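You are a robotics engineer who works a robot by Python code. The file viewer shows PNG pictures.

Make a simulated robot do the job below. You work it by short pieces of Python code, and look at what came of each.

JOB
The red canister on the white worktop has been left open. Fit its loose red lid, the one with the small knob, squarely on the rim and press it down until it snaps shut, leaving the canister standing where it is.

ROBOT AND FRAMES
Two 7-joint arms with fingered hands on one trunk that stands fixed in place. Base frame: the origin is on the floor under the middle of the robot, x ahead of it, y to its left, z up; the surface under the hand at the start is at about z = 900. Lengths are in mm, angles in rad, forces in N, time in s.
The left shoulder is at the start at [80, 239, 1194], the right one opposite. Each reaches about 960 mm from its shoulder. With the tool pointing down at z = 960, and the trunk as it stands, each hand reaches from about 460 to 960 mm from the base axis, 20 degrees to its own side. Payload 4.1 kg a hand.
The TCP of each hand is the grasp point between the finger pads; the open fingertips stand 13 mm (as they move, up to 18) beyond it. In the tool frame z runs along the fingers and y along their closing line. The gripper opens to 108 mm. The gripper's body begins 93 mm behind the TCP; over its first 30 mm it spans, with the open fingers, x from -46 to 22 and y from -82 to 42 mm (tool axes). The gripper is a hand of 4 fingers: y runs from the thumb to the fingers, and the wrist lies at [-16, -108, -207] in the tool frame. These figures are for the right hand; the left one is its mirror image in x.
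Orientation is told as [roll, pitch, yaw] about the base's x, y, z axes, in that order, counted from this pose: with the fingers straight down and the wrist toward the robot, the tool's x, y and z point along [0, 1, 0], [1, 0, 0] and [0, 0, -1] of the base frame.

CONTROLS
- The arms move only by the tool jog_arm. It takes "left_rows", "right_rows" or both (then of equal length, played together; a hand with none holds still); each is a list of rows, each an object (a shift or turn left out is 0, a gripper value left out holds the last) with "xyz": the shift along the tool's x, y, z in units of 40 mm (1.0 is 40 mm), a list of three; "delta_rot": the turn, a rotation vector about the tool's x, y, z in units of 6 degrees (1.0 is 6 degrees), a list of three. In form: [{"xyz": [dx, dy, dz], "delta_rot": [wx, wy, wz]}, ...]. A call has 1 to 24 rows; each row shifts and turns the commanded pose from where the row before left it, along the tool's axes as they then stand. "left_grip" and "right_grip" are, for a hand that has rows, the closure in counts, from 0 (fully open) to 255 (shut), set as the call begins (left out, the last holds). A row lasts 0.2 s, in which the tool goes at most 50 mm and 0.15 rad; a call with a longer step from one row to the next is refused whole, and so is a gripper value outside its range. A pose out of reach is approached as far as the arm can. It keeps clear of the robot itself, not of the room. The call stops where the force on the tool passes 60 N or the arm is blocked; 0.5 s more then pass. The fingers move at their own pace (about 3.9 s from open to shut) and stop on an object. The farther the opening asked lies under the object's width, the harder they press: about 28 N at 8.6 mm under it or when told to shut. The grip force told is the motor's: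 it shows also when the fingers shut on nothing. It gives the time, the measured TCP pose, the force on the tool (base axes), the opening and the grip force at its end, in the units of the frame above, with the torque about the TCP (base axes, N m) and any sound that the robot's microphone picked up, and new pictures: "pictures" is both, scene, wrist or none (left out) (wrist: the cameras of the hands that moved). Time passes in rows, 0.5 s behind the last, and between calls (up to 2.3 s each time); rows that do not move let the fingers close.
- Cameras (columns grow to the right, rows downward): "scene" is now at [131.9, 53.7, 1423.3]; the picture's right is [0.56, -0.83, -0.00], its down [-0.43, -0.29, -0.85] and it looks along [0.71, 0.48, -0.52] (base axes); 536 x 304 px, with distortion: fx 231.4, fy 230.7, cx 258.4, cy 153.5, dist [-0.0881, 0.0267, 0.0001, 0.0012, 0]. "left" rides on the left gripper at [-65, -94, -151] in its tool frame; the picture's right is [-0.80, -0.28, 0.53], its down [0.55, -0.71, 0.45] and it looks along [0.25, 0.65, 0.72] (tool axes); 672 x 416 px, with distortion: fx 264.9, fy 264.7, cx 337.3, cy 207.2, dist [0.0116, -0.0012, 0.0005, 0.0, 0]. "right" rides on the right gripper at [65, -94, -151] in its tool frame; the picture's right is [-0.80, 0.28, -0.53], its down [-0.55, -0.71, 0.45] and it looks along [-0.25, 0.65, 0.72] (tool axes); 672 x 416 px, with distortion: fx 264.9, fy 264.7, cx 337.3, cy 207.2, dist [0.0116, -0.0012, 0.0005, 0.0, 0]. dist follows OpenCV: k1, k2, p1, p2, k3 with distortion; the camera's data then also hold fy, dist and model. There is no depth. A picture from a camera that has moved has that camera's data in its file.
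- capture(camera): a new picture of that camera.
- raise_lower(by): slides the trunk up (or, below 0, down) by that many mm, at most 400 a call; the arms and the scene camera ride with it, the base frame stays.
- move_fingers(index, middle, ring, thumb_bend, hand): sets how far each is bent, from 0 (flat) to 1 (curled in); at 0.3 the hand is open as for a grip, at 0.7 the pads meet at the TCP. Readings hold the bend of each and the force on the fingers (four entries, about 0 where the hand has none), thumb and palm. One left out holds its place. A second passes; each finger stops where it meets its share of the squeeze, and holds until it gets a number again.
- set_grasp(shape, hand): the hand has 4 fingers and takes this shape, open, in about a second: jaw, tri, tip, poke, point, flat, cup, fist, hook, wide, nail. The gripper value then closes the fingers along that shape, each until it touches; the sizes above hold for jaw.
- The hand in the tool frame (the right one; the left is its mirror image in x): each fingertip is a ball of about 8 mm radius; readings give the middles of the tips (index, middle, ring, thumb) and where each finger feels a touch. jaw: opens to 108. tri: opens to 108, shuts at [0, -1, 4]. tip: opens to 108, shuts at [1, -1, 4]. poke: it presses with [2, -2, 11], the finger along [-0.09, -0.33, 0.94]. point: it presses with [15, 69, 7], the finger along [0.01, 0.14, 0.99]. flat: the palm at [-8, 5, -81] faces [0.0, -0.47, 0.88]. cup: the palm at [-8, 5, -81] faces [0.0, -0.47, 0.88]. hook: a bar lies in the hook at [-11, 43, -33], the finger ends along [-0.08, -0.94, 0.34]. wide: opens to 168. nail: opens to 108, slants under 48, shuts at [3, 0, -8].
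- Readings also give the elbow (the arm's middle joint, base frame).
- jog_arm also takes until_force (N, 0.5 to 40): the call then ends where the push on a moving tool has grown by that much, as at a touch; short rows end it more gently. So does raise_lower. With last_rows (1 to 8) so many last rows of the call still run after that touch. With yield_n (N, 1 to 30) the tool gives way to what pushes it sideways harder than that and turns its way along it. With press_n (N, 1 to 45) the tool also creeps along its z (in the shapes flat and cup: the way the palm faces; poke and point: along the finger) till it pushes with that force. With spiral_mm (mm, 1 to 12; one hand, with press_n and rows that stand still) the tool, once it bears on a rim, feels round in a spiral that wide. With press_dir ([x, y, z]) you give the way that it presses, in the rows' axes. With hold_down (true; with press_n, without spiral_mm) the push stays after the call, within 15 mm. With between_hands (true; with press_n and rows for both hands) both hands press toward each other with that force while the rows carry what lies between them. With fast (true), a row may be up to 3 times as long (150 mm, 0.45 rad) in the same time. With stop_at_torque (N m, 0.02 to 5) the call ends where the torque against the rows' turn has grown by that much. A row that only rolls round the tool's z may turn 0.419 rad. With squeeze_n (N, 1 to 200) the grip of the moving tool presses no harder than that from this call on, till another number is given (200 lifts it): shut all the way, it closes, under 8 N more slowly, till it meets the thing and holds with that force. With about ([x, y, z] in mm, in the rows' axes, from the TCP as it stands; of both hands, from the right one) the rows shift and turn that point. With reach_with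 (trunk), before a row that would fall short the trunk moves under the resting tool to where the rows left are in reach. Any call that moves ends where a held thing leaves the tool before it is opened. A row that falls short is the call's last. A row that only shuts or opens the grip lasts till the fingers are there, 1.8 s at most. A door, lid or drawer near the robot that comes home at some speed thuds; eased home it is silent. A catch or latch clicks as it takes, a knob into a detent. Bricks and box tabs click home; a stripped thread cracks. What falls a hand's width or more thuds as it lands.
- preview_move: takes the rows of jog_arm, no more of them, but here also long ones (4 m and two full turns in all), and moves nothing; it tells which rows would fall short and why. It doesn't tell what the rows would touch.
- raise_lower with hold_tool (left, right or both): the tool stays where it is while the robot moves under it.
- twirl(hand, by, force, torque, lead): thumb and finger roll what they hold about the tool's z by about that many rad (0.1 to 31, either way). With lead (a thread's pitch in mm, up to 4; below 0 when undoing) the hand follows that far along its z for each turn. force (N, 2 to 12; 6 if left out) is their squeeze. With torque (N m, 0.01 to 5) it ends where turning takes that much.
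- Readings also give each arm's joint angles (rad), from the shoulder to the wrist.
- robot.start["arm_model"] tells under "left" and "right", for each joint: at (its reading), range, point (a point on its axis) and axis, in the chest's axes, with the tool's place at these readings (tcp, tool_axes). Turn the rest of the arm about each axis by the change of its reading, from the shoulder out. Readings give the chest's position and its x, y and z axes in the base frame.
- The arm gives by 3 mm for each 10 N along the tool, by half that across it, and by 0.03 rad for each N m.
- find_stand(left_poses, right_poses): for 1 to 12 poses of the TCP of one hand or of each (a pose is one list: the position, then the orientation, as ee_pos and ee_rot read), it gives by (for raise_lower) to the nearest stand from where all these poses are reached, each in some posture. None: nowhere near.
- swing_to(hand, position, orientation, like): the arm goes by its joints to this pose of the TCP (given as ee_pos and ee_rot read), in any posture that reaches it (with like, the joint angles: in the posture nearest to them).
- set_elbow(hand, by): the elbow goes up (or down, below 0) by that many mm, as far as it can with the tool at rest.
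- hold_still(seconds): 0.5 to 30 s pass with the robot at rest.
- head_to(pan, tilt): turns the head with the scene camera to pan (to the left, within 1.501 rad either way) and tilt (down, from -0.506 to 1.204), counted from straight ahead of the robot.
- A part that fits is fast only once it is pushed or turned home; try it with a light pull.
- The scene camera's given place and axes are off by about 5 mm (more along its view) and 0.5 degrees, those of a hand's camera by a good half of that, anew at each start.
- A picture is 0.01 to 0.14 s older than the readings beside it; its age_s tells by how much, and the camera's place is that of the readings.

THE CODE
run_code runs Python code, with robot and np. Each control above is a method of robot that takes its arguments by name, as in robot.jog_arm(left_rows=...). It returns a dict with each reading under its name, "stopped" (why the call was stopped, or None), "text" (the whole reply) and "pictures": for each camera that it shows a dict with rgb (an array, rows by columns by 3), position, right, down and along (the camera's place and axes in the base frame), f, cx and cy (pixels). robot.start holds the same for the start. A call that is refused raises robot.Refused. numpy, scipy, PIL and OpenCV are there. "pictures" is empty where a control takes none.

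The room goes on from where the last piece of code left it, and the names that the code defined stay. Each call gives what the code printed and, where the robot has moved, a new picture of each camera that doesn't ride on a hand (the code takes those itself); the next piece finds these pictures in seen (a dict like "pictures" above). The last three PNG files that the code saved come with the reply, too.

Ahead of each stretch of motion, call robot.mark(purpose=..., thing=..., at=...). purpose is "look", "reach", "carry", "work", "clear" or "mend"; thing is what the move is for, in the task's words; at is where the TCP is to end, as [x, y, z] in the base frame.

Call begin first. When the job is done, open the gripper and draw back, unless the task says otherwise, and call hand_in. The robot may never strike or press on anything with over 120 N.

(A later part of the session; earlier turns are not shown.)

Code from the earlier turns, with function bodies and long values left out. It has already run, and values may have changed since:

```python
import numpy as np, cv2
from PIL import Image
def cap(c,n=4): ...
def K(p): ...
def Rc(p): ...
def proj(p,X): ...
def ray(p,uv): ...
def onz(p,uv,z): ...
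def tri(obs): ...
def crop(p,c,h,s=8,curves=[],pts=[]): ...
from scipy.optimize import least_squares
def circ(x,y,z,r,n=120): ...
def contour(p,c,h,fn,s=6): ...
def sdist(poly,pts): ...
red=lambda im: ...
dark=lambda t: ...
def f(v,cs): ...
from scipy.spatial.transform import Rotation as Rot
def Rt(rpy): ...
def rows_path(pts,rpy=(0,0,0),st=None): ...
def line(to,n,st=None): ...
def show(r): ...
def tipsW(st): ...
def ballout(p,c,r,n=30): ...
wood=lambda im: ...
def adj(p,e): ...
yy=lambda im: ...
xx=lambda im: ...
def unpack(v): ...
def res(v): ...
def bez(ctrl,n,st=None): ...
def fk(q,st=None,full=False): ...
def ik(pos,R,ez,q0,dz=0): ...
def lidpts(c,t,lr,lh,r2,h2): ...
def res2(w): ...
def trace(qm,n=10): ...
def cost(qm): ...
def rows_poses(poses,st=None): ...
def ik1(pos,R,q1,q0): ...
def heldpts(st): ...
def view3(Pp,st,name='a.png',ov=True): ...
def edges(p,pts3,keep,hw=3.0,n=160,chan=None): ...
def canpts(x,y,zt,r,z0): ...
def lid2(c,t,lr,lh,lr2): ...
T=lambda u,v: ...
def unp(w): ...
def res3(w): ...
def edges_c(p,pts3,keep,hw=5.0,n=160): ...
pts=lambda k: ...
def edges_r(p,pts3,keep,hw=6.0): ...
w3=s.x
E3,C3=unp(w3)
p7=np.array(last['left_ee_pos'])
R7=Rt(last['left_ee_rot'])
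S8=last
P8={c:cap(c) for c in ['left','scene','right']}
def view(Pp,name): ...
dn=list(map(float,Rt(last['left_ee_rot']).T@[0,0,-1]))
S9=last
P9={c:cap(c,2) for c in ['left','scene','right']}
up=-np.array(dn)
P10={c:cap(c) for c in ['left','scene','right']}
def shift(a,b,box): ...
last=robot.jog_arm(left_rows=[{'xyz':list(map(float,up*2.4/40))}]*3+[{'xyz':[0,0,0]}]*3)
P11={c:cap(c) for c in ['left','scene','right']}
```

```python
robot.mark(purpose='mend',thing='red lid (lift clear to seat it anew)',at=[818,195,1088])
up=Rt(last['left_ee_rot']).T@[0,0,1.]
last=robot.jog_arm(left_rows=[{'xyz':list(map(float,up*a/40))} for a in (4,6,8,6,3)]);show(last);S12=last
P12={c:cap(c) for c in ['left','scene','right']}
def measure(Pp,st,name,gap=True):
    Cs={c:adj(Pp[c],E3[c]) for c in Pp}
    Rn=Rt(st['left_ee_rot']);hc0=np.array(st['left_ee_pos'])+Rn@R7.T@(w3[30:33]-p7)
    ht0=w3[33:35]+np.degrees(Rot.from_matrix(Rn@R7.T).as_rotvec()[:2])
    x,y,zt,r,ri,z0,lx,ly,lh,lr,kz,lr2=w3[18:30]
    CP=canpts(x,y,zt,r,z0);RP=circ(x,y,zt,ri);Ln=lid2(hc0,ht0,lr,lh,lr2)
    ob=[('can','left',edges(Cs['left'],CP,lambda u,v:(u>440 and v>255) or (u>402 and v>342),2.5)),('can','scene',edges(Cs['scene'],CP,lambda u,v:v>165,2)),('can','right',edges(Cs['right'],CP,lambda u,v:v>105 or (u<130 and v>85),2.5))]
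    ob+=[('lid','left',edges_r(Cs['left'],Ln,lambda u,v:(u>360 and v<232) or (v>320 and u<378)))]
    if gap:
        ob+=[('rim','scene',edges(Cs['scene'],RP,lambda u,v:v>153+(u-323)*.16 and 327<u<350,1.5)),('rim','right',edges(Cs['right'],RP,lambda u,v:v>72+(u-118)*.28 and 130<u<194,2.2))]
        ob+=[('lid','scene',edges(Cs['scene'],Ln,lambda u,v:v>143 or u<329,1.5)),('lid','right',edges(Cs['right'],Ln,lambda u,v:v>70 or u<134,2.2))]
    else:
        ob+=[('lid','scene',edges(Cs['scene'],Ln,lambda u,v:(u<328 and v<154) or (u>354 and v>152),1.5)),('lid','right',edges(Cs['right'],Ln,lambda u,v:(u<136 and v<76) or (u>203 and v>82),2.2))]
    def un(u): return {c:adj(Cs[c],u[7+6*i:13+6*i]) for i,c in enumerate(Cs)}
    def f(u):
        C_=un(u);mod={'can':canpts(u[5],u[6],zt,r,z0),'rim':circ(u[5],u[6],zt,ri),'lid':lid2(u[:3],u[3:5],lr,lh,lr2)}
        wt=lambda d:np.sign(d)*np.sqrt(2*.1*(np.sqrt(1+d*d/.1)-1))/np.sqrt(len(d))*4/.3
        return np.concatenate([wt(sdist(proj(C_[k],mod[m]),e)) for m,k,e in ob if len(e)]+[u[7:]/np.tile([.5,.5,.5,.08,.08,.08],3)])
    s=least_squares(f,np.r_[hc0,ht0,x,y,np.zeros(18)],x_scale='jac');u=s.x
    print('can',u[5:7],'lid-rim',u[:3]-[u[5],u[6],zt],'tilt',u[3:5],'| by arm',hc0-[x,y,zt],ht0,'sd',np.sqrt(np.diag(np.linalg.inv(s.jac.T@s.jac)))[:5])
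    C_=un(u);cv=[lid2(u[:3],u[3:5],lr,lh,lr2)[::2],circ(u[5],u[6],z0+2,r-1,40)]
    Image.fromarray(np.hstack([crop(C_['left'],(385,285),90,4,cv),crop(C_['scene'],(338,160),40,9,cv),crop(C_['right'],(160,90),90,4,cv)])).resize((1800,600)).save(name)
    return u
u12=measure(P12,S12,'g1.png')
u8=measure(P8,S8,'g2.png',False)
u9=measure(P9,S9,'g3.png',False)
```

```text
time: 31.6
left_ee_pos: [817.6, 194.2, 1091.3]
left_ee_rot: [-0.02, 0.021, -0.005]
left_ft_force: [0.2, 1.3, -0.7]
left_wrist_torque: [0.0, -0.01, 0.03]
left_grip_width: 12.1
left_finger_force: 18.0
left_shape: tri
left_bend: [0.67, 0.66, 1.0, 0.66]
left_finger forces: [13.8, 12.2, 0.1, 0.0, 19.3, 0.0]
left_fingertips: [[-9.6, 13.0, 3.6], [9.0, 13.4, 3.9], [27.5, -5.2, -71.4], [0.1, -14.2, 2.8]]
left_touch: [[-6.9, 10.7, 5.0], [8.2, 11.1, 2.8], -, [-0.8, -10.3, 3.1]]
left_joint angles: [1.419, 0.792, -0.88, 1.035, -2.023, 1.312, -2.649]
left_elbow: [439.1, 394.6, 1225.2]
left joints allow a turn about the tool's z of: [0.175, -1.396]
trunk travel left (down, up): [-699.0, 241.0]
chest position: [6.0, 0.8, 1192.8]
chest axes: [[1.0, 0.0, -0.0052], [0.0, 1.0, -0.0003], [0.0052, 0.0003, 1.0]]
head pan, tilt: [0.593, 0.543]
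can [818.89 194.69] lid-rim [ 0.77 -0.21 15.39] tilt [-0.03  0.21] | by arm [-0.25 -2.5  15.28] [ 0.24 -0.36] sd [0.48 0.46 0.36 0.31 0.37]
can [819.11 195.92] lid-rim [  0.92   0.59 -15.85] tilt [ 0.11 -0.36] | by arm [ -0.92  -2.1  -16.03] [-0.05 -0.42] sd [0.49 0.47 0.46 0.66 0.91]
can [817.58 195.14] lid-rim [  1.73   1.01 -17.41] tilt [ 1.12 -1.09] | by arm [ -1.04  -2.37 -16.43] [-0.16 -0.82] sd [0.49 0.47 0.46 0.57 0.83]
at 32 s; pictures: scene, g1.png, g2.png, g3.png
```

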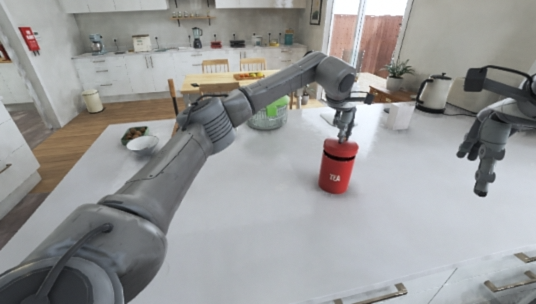

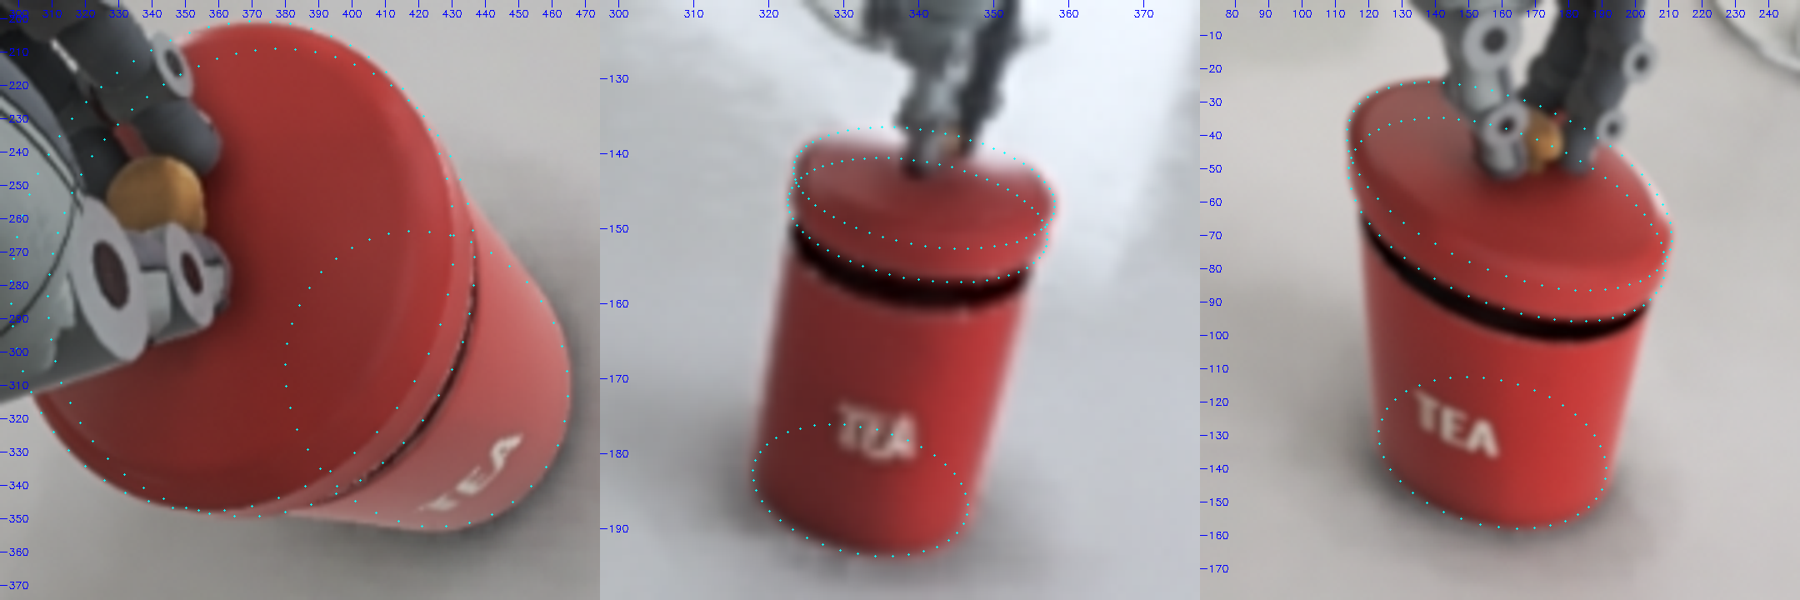

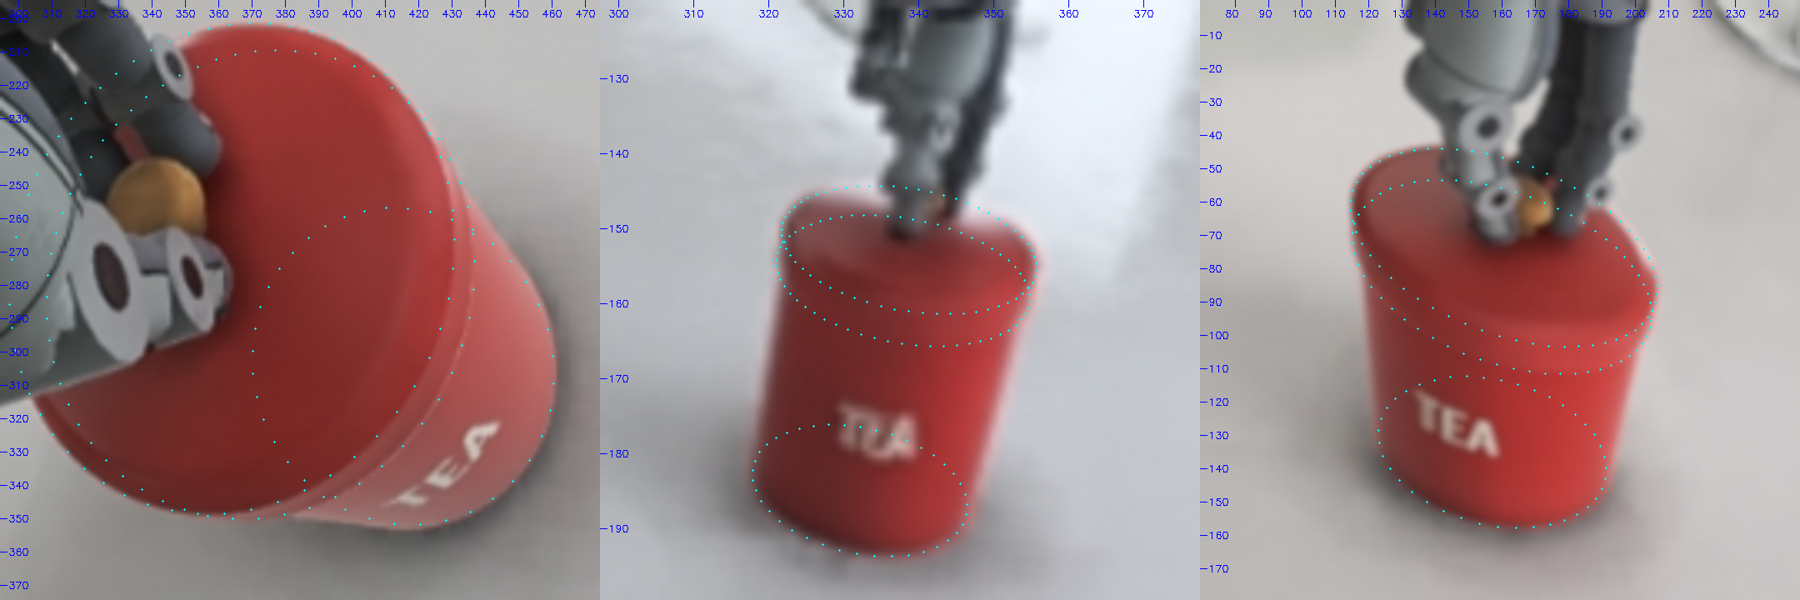

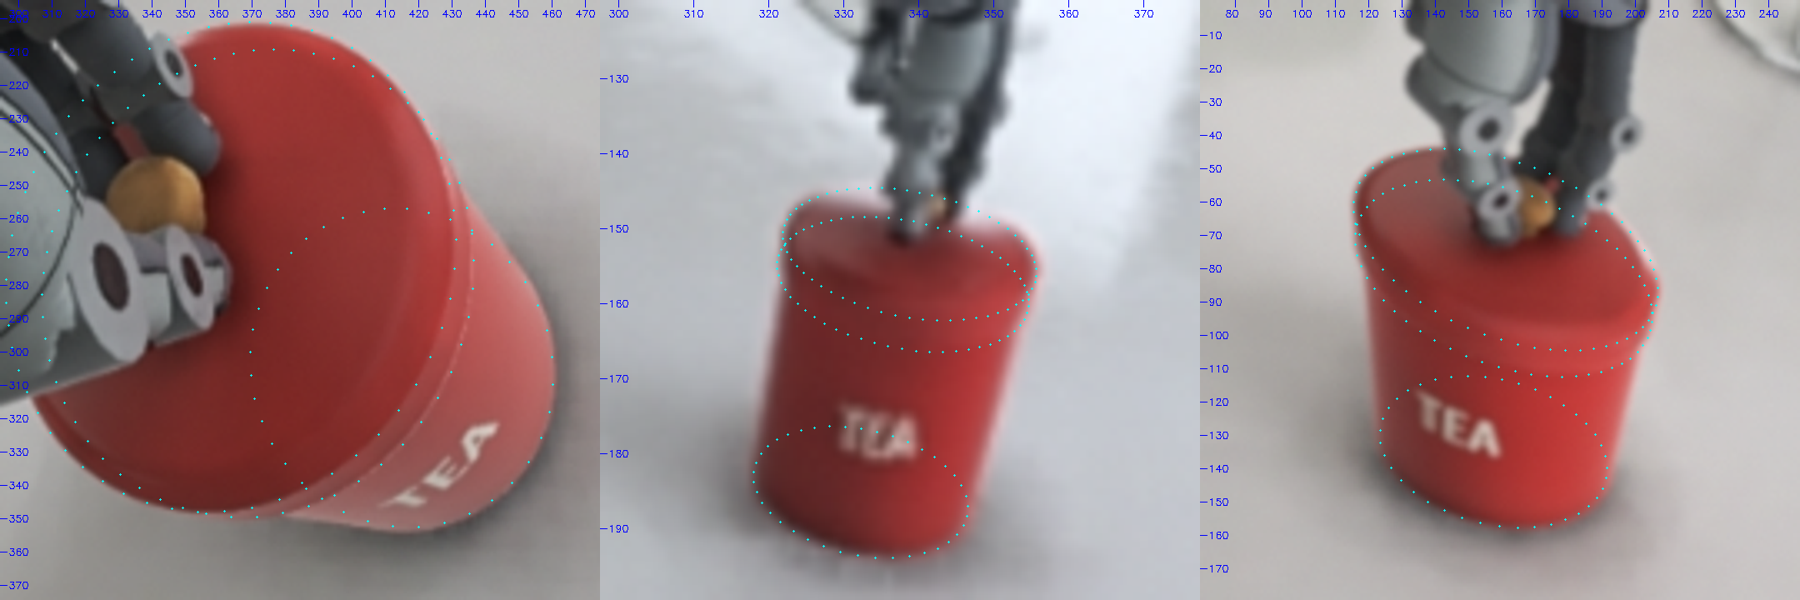

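```python
robot.mark(purpose='work',thing='red lid (set on and press home)',at=[817,195,1059])
pc=np.array(last['left_ee_pos']);rc=np.array(last['left_ee_rot'])
zs=[4,8,12,15,18,21,24,26,28,30,32,34,36]
ps=[(pc+np.array([-.2,.6,0])*min(1,z_/8)-[0,0,z_],rc) for z_ in zs]
last=robot.jog_arm(left_rows=rows_poses(ps),until_force=6);show(last);S13=last
if last['left_ee_pos'][2]<1066:
    dn=list(map(float,Rt(last['left_ee_rot']).T@[0,0,-1]))
    last=robot.jog_arm(left_rows=[{'xyz':[0,0,0]}]*8,press_n=30,press_dir=dn);show(last);S14=last
    P14={c:cap(c,2) for c in ['left','scene','right']}
    u14=measure(P14,S14,'h1.png',False)
```

```text
time: 34.9
left_ee_pos: [817.4, 195.1, 1059.8]
left_ee_rot: [-0.02, 0.019, -0.003]
left_ft_force: [-1.0, -0.5, -0.7]
left_wrist_torque: [0.0, -0.03, 0.02]
left_grip_width: 11.9
left_finger_force: 17.9
left_shape: tri
left_bend: [0.67, 0.66, 1.0, 0.66]
left_finger forces: [14.3, 12.6, 0.0, 0.0, 19.0, 0.0]
left_fingertips: [[-9.6, 13.0, 3.6], [9.0, 13.4, 3.9], [27.5, -5.2, -71.4], [0.1, -14.2, 2.8]]
left_touch: [[-6.9, 10.4, 5.7], [7.6, 10.7, 4.0], -, [0.4, -9.8, 2.3]]
left_joint angles: [1.377, 0.791, -0.897, 1.056, -2.039, 1.271, -2.627]
left_elbow: [438.9, 402.2, 1210.9]
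left joints allow a turn about the tool's z of: [0.175, -1.396]
trunk travel left (down, up): [-699.0, 241.0]
chest position: [5.8, 1.0, 1192.7]
chest axes: [[1.0, 0.0001, -0.005], [-0.0001, 1.0, -0.0004], [0.005, 0.0004, 1.0]]
head pan, tilt: [0.593, 0.543]
heard: snap
stopped in row 13 (left hand): the force on the tool changed by as much as was asked; the commanded pose now lies on the row's line, as far along as the tool got
time: 37.0
left_ee_pos: [817.1, 195.0, 1059.5]
left_ee_rot: [-0.028, 0.013, -0.004]
left_ft_force: [-1.1, 4.7, 29.3]
left_mean force: [0.33, 3.57, 23.82]
left_wrist_torque: [-0.04, 0.17, -0.01]
left_grip_width: 11.8
left_finger_force: 17.8
left_shape: tri
left_bend: [0.67, 0.66, 1.0, 0.66]
left_finger forces: [21.4, 16.2, 0.0, 0.1, 38.0, 0.0]
left_fingertips: [[-9.6, 13.0, 3.6], [9.9, 14.1, 3.1], [27.5, -5.2, -71.4], [0.1, -14.2, 2.8]]
left_touch: [[-6.0, 11.8, 7.6], [10.2, 11.0, 4.9], -, [-1.7, -12.8, 7.4]]
left_joint angles: [1.372, 0.785, -0.897, 1.042, -2.037, 1.253, -2.634]
left_elbow: [440.5, 398.8, 1206.3]
left joints allow a turn about the tool's z of: [0.175, -1.396]
trunk travel left (down, up): [-699.0, 241.0]
chest position: [1.4, -0.1, 1192.8]
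chest axes: [[1.0, 0.0, -0.001], [0.0, 1.0, -0.0001], [0.001, 0.0001, 1.0]]
head pan, tilt: [0.593, 0.543]
can [817.78 194.95] lid-rim [  1.43   0.47 -16.23] tilt [ 0.73 -0.64] | by arm [ -0.44  -2.01 -16.53] [-0.22 -0.82] sd [0.49 0.47 0.46 0.58 0.85]
at 37 s; pictures: scene, h1.png
```

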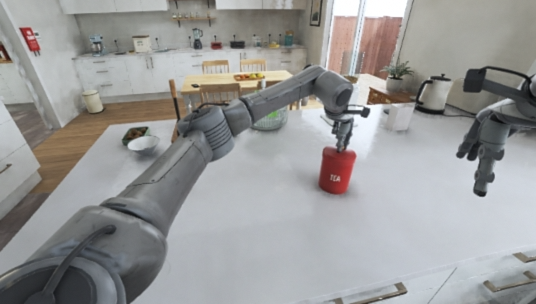

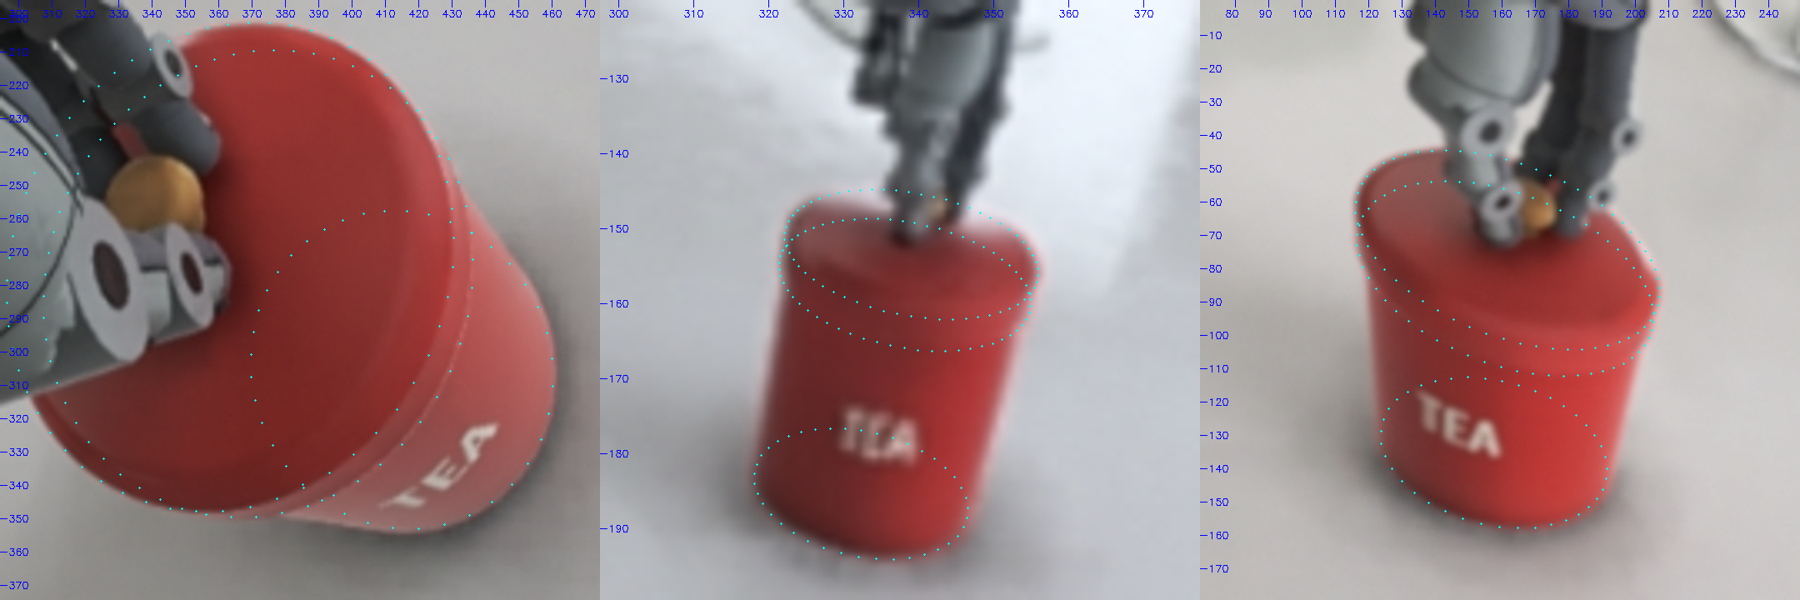

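```python
robot.mark(purpose='work',thing='red lid (light pull to check it holds)',at=[817,195,1060])
up=Rt(last['left_ee_rot']).T@[0,0,1.]
def brief(r): print(r['left_ee_pos'],r.get('left_mean force'),[l for l in r['text'].split('\n') if 'heard' in l],r['stopped'])
last=robot.jog_arm(left_rows=[{'xyz':list(map(float,up*a/40))} for a in (5,5,3,2)]+[{'xyz':[0,0,0]}]*4);brief(last)
for i in range(4):
    fz=last['left_mean force'][2]
    if fz<-2.1 or 'heard' in last['text'] or last['left_ee_pos'][2]>1061.5: break
    d=float(np.clip((fz+2.5)*.5,.5,3));print('step',d)
    last=robot.jog_arm(left_rows=[{'xyz':list(map(float,up*d/40))}]+[{'xyz':[0,0,0]}]*5);brief(last)
S15=last
```

```text
[818.8, 194.3, 1059.5] [1.56, -0.12, 2.92] [] None
step 2.71
[817.5, 195.7, 1060.0] [0.94, -0.51, 0.48] [] None
step 1.49
[817.1, 195.0, 1062.3] [-0.55, 0.09, -0.73] ['heard: pop'] None
at 42 s; pictures: scene
```

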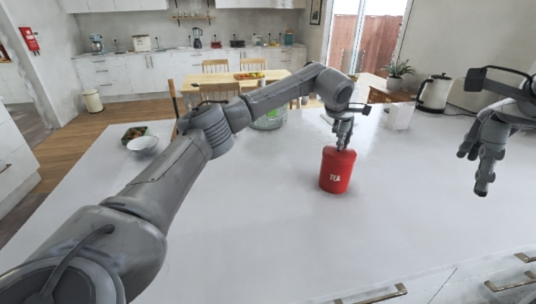

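```python
robot.mark(purpose='mend',thing='red lid (lift clear to seat it anew)',at=[817,195,1088])
up=Rt(last['left_ee_rot']).T@[0,0,1.]
last=robot.jog_arm(left_rows=[{'xyz':list(map(float,up*a/40))} for a in (4,6,8,6,3)]);brief(last);S16=last
P16={c:cap(c) for c in ['left','scene','right']}
u16=measure(P16,S16,'i1.png')
d=u16[:2]-u16[5:7]
if np.linalg.norm(d-[.8,.4])<2 and np.abs(u16[3:5]).max()<1.5:
    robot.mark(purpose='work',thing='red lid (set on and press home)',at=[817,195,1059])
    pc=np.array(last['left_ee_pos']);rc=np.array(last['left_ee_rot']);cor=np.r_[([.8,.4]-d)*.7,0];print(cor)
    ps=[(pc+cor*min(1,z_/8)-[0,0,z_],rc) for z_ in [4,8,12,15,18,21,24,26,28,30,32,34,36]]
    last=robot.jog_arm(left_rows=rows_poses(ps),until_force=6);show(last);S17=last
    if last['left_ee_pos'][2]<1064:
        dn=list(map(float,Rt(last['left_ee_rot']).T@[0,0,-1]))
        last=robot.jog_arm(left_rows=[{'xyz':[0,0,0]}]*9,press_n=42,press_dir=dn);show(last);S18=last
```

```text
[817.3, 194.0, 1089.5] None [] None
can [817.54 193.97] lid-rim [ 1.63  0.28 12.49] tilt [0.17 0.47] | by arm [-0.56 -2.78 13.47] [ 0.12 -0.36] sd [0.48 0.46 0.37 0.34 0.39]
[-0.58  0.08  0.  ]
time: 47.0
left_ee_pos: [817.7, 195.9, 1059.1]
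left_ee_rot: [-0.022, 0.021, -0.003]
left_ft_force: [-0.5, -0.5, -0.5]
left_wrist_torque: [-0.04, -0.05, 0.0]
left_grip_width: 11.5
left_finger_force: 18.0
left_shape: tri
left_bend: [0.66, 0.66, 1.0, 0.66]
left_finger forces: [14.4, 13.1, 0.0, 0.0, 19.4, 0.1]
left_fingertips: [[-9.6, 13.0, 3.6], [10.0, 13.8, 3.7], [27.5, -5.2, -71.4], [0.1, -14.2, 2.8]]
left_touch: [[-7.0, 11.6, 6.8], [7.9, 11.6, 4.0], -, [0.5, -8.5, 3.8]]
left_joint angles: [1.382, 0.796, -0.915, 1.058, -2.025, 1.262, -2.625]
left_elbow: [439.0, 400.3, 1211.6]
left joints allow a turn about the tool's z of: [0.175, -1.396]
trunk travel left (down, up): [-699.0, 241.0]
chest position: [5.7, 1.0, 1191.4]
chest axes: [[1.0, 0.0001, -0.0053], [-0.0001, 1.0, -0.0004], [0.0053, 0.0004, 1.0]]
head pan, tilt: [0.593, 0.543]
stopped in row 13 (left hand): the force on the tool changed by as much as was asked; the commanded pose now lies on the row's line, as far along as the tool got
time: 49.3
left_ee_pos: [816.3, 194.1, 1059.4]
left_ee_rot: [-0.029, 0.01, -0.004]
left_ft_force: [2.0, 5.1, 39.3]
left_mean force: [2.05, 3.18, 31.8]
left_wrist_torque: [-0.05, 0.13, 0.0]
left_grip_width: 13.3
left_finger_force: 18.2
left_shape: tri
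left_bend: [0.67, 0.66, 1.0, 0.65]
left_finger forces: [27.2, 17.2, 0.0, 0.1, 39.7, 0.1]
left_fingertips: [[-9.6, 13.0, 3.6], [10.2, 14.4, 3.3], [27.5, -5.2, -71.4], [0.1, -14.2, 2.8]]
left_touch: [[-6.0, 12.4, 9.2], [9.9, 11.7, 5.3], -, [-1.6, -14.4, 7.9]]
left_joint angles: [1.375, 0.791, -0.916, 1.042, -2.025, 1.239, -2.63]
left_elbow: [439.6, 401.2, 1208.0]
left joints allow a turn about the tool's z of: [0.175, -1.396]
trunk travel left (down, up): [-699.0, 241.0]
chest position: [-0.3, 0.5, 1191.5]
chest axes: [[1.0, 0.0001, 0.0002], [-0.0001, 1.0, 0.0002], [-0.0002, -0.0002, 1.0]]
head pan, tilt: [0.593, 0.543]
heard: snap
at 49 s; pictures: scene, i1.png
```

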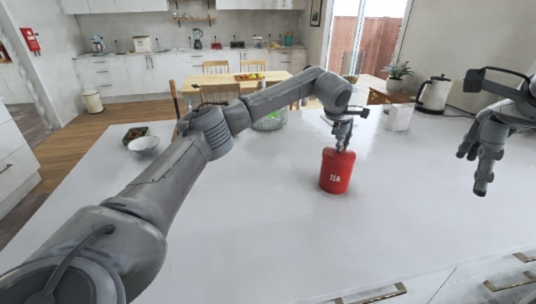

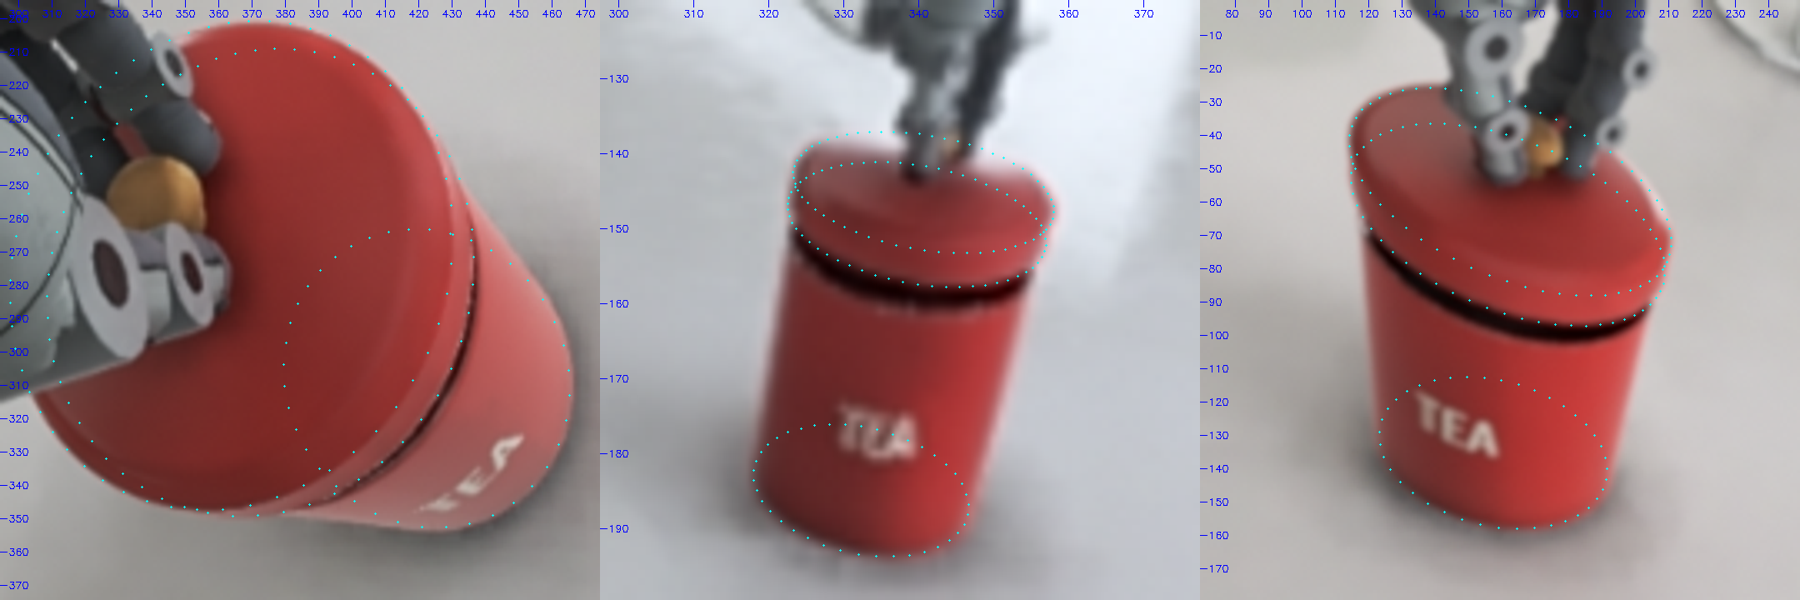

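```python
robot.mark(purpose='work',thing='red lid (light pull to check it holds)',at=[817,195,1060])
up=Rt(last['left_ee_rot']).T@[0,0,1.]
last=robot.jog_arm(left_rows=[{'xyz':list(map(float,up*a/40))} for a in (7,7,4,2,1)]+[{'xyz':[0,0,0]}]*5);brief(last)
Pa={c:cap(c) for c in ['left','right']}
for i in range(6):
    fz=last['left_mean force'][2]
    if fz<-1.7 or 'heard' in last['text'] or last['left_ee_pos'][2]>1061.5: break
    d=float(np.clip((fz+1.8)*.45,.5,2.5));print('step',d)
    last=robot.jog_arm(left_rows=[{'xyz':list(map(float,up*d/40))}]+[{'xyz':[0,0,0]}]*5);brief(last)
S19=last
Pb={c:cap(c) for c in ['left','right']}
print('right cam TEA',shift(Pa['right'],Pb['right'],(130,114,165,141)),'knob',shift(Pa['right'],Pb['right'],(150,50,185,75)),'backgr',shift(Pa['right'],Pb['right'],(220,2,280,32)))
print('left cam TEA',shift(Pa['left'],Pb['left'],(415,318,448,348)))
```

```text
[817.5, 193.8, 1058.8] [1.94, 0.55, 5.49] [] None
step 2.5
[817.1, 193.7, 1058.9] [2.09, 0.37, 2.63] [] None
step 1.9934999999999998
[818.1, 195.7, 1060.0] [-0.06, -0.31, -1.37] [] None
step 0.5
[817.0, 194.8, 1062.0] [-0.55, -0.57, 0.35] ['heard: pop'] None
right cam TEA [-0.59 -0.03] knob [-0.09 -1.5 ] backgr [-0.03 -0.27]
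left cam TEA [0.81 0.29]
at 57 s; pictures: scene
```

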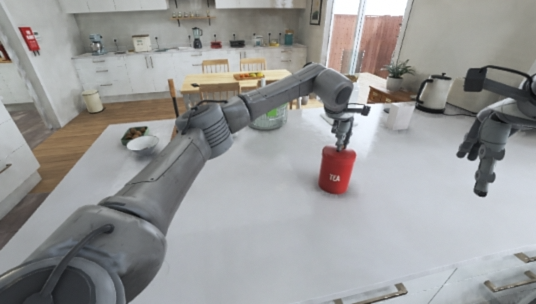

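```python
robot.mark(purpose='mend',thing='red lid (lift clear to seat it anew)',at=[817,195,1088])
up=Rt(last['left_ee_rot']).T@[0,0,1.]
last=robot.jog_arm(left_rows=[{'xyz':list(map(float,up*a/40))} for a in (4,6,8,6,3)]);brief(last);S20=last
P20={c:cap(c) for c in ['left','scene','right']}
u20=measure(P20,S20,'j1.png')
d=u20[:2]-u20[5:7]
if np.linalg.norm(d-[.8,.4])<2 and np.abs(u20[3:5]).max()<1.5:
    robot.mark(purpose='work',thing='red lid (set on and press home)',at=[817,194.5,1059])
    pc=np.array(last['left_ee_pos']);rc=np.array(last['left_ee_rot']);cor=np.r_[([.8,.2]-d)*.6,0];print(cor)
    ps=[(pc+cor*min(1,z_/8)-[0,0,z_],rc) for z_ in [4,8,12,15,18,21,24,26,28,30,32,34,36]]
    last=robot.jog_arm(left_rows=rows_poses(ps),until_force=6);brief(last);S21=last
    if last['left_ee_pos'][2]<1064:
        dn=list(map(float,Rt(last['left_ee_rot']).T@[0,0,-1]))
        last=robot.jog_arm(left_rows=[{'xyz':[0,0,0]}]*7,press_n=25,press_dir=dn);show(last);S22=last
```

```text
[817.6, 195.7, 1088.2] None [] None
can [818.58 194.08] lid-rim [ 0.72  0.66 11.19] tilt [-0.16  0.14] | by arm [-0.3  -1.27 12.17] [-0.16 -0.31] sd [0.49 0.46 0.37 0.31 0.39]
[ 0.05 -0.27  0.  ]
[818.0, 193.1, 1059.7] None ['heard: snap'] stopped in row 12 (left hand): the force on the tool changed by as much as was asked; the commanded pose now lies on the row's line, as far along as the tool got
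time: 63.2
left_ee_pos: [817.7, 192.9, 1059.4]
left_ee_rot: [-0.032, 0.012, -0.004]
left_ft_force: [0.0, 4.1, 25.2]
left_mean force: [0.94, 2.73, 19.98]
left_wrist_torque: [-0.02, 0.12, 0.0]
left_grip_width: 12.2
left_finger_force: 18.1
left_shape: tri
left_bend: [0.67, 0.66, 1.0, 0.65]
left_finger forces: [20.9, 17.2, 0.0, 0.0, 34.1, 0.1]
left_fingertips: [[-10.1, 13.0, 3.3], [9.4, 14.3, 3.2], [27.5, -5.2, -71.4], [0.1, -14.2, 2.8]]
left_touch: [[-5.4, 12.5, 8.1], [10.2, 10.4, 4.9], -, [-2.4, -13.5, 7.1]]
left_joint angles: [1.386, 0.796, -0.932, 1.044, -2.007, 1.239, -2.625]
left_elbow: [437.7, 397.1, 1213.7]
left joints allow a turn about the tool's z of: [0.175, -1.396]
trunk travel left (down, up): [-699.0, 241.0]
chest position: [2.9, -0.9, 1192.8]
chest axes: [[1.0, 0.0, -0.0017], [0.0, 1.0, 0.0], [0.0017, 0.0, 1.0]]
head pan, tilt: [0.593, 0.543]
at 63 s; pictures: scene, j1.png
```

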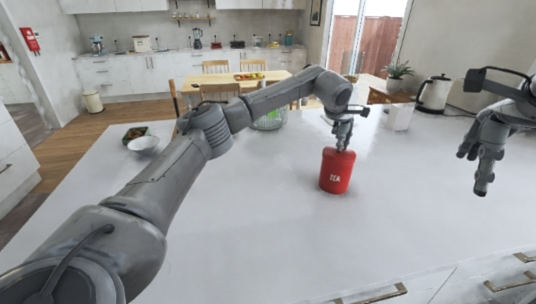

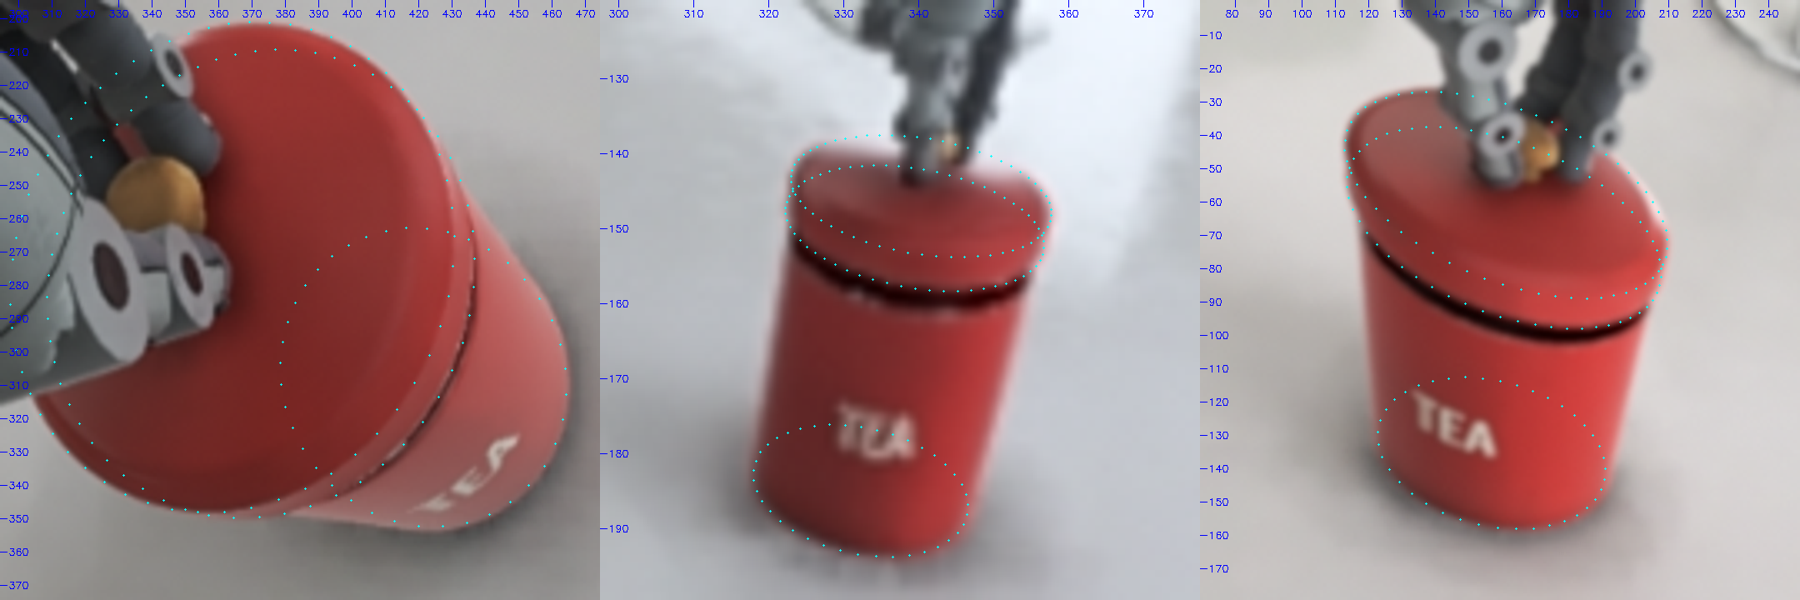

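```python
end=[760,240,1190]
robot.mark(purpose='clear',thing='red lid',at=end)
up=Rt(last['left_ee_rot']).T@[0,0,1.]
last=robot.jog_arm(left_rows=[{'xyz':list(map(float,up*a/40))} for a in (5,4,2)]);brief(last);print(last['left_ft_force'])
t1=last['text']
last=robot.jog_arm(left_rows=[{'xyz':[0,0,0]}]*4,left_grip=150);show(last)
if 'heard' not in t1+last['text'] and last['left_grip_width']>34:
    pc=np.array(last['left_ee_pos'])
    rows=rows_path(bez([pc+[0,0,60],pc+[0,0,110],end],10),tuple(last['left_ee_rot']))
    pv=robot.preview_move(left_rows=rows)['text'];print(pv)
    if pv.startswith('every row'):
        last=robot.jog_arm(left_rows=rows);show(last)
PF={c:cap(c) for c in ['left','scene','right']}
x,y,zt,r,ri,z0,lx,ly,lh,lr,kz,lr2=w3[18:30]
CF={c:adj(PF[c],E3[c]) for c in PF};cv=[circ(x,y,z0+2,r-1,40)]
Image.fromarray(np.hstack([crop(CF['left'],proj(CF['left'],[x,y,1000])[0],75,4,cv),crop(CF['scene'],(338,168),30,10,cv),crop(CF['right'],(160,100),75,4,cv)])).save('k1.png')
```

```text
[818.5, 192.8, 1059.7] None [] None
[2.3, 0.7, 5.2]
time: 67.1
left_ee_pos: [817.7, 193.7, 1060.2]
left_ee_rot: [-0.025, 0.017, -0.004]
left_ft_force: [0.5, -0.3, 2.6]
left_mean force: [0.44, 0.0, 0.26]
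left_wrist_torque: [0.0, -0.09, -0.03]
left_grip_width: 43.9
left_finger_force: 0.0
left_shape: tri
left_bend: [0.54, 0.53, 0.95, 0.53]
left_finger forces: [0.1, 1.8, 0.0, 0.1, 0.1, 0.0]
left_fingertips: [[-10.5, 29.5, 3.9], [8.7, 30.1, 4.8], [26.4, -7.7, -59.8], [3.5, -31.9, 3.2]]
left_touch: [-, [10.2, 27.4, 13.0], -, -]
left_joint angles: [1.391, 0.801, -0.939, 1.058, -2.009, 1.246, -2.616]
left_elbow: [436.9, 400.5, 1214.9]
left joints allow a turn about the tool's z of: [0.175, -1.396]
trunk travel left (down, up): [-699.0, 241.0]
chest position: [6.4, -0.4, 1192.8]
chest axes: [[1.0, 0.0, -0.0049], [0.0, 1.0, -0.0002], [0.0049, 0.0002, 1.0]]
head pan, tilt: [0.593, 0.543]
every row is in reach
left fingertips at the last pose, as now bent (base frame): [[790.0, 230.0, 1183.0], [790.0, 249.0, 1181.0], [753.0, 269.0, 1247.0], [729.0, 243.0, 1185.0]]
time: 69.7
left_ee_pos: [760.0, 242.6, 1189.3]
left_ee_rot: [-0.026, 0.018, -0.004]
left_ft_force: [-0.6, 0.6, -0.2]
left_wrist_torque: [0.0, -0.03, 0.01]
left_grip_width: 44.1
left_finger_force: 0.1
left_shape: tri
left_bend: [0.54, 0.53, 0.95, 0.53]
left_finger forces: [0.1, 0.0, 0.0, 0.1, 0.1, 0.1]
left_fingertips: [[-10.5, 29.5, 3.9], [8.7, 30.1, 4.8], [26.4, -7.7, -59.8], [3.5, -31.9, 3.2]]
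left_joint angles: [1.508, 0.991, -0.887, 1.199, -1.878, 1.44, -2.637]
left_elbow: [404.5, 449.4, 1277.3]
left joints allow a turn about the tool's z of: [0.175, -1.745]
trunk travel left (down, up): [-699.0, 241.0]
chest position: [6.5, -0.1, 1192.8]
chest axes: [[1.0, 0.0, -0.005], [0.0, 1.0, -0.0005], [0.005, 0.0005, 1.0]]
head pan, tilt: [0.593, 0.543]
at 70 s; pictures: scene, k1.png
```

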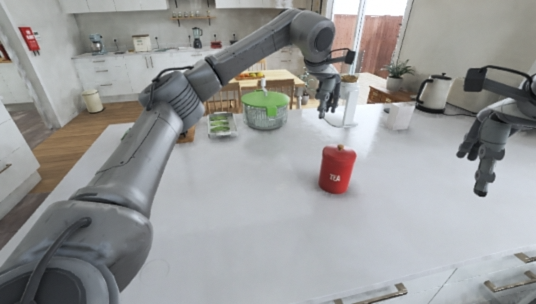

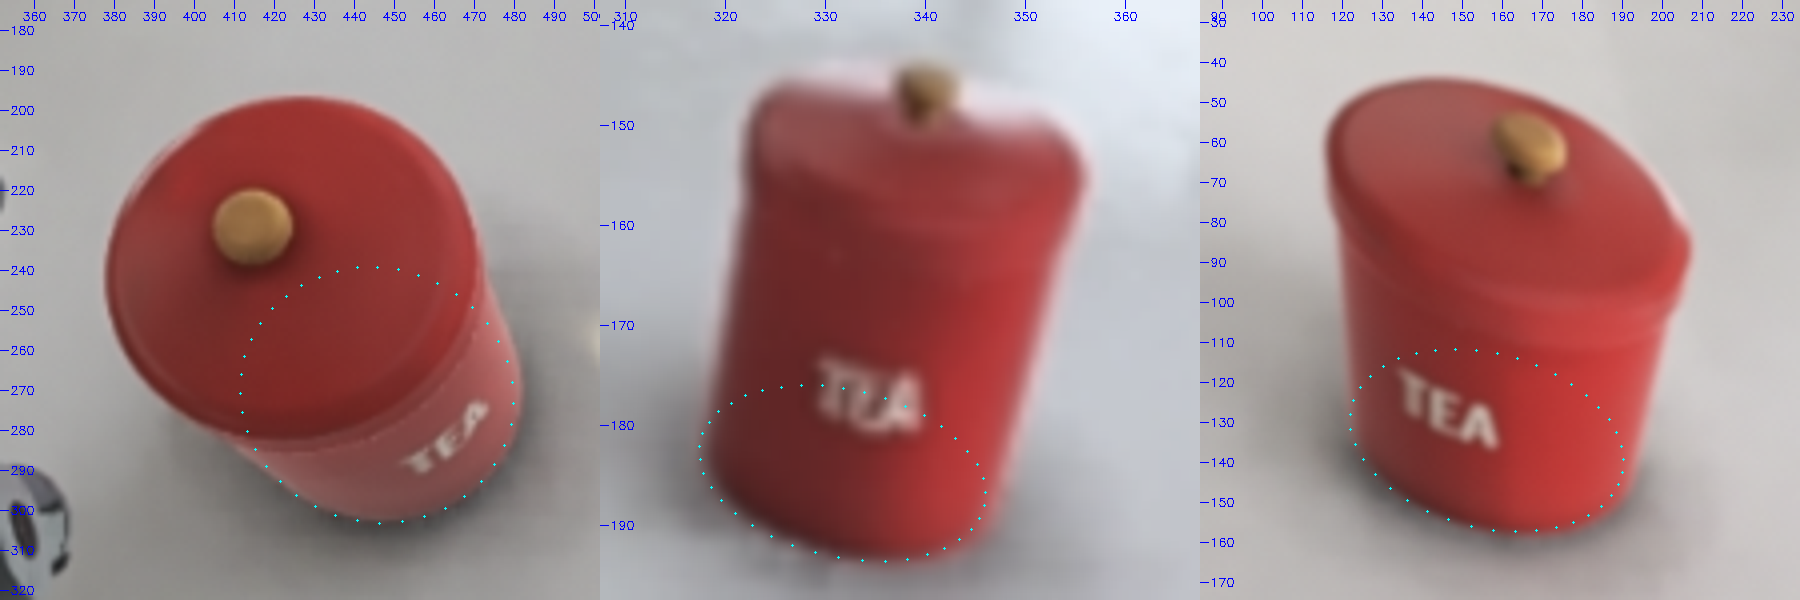

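Request:
hand_in()

```text
Handed in.
```

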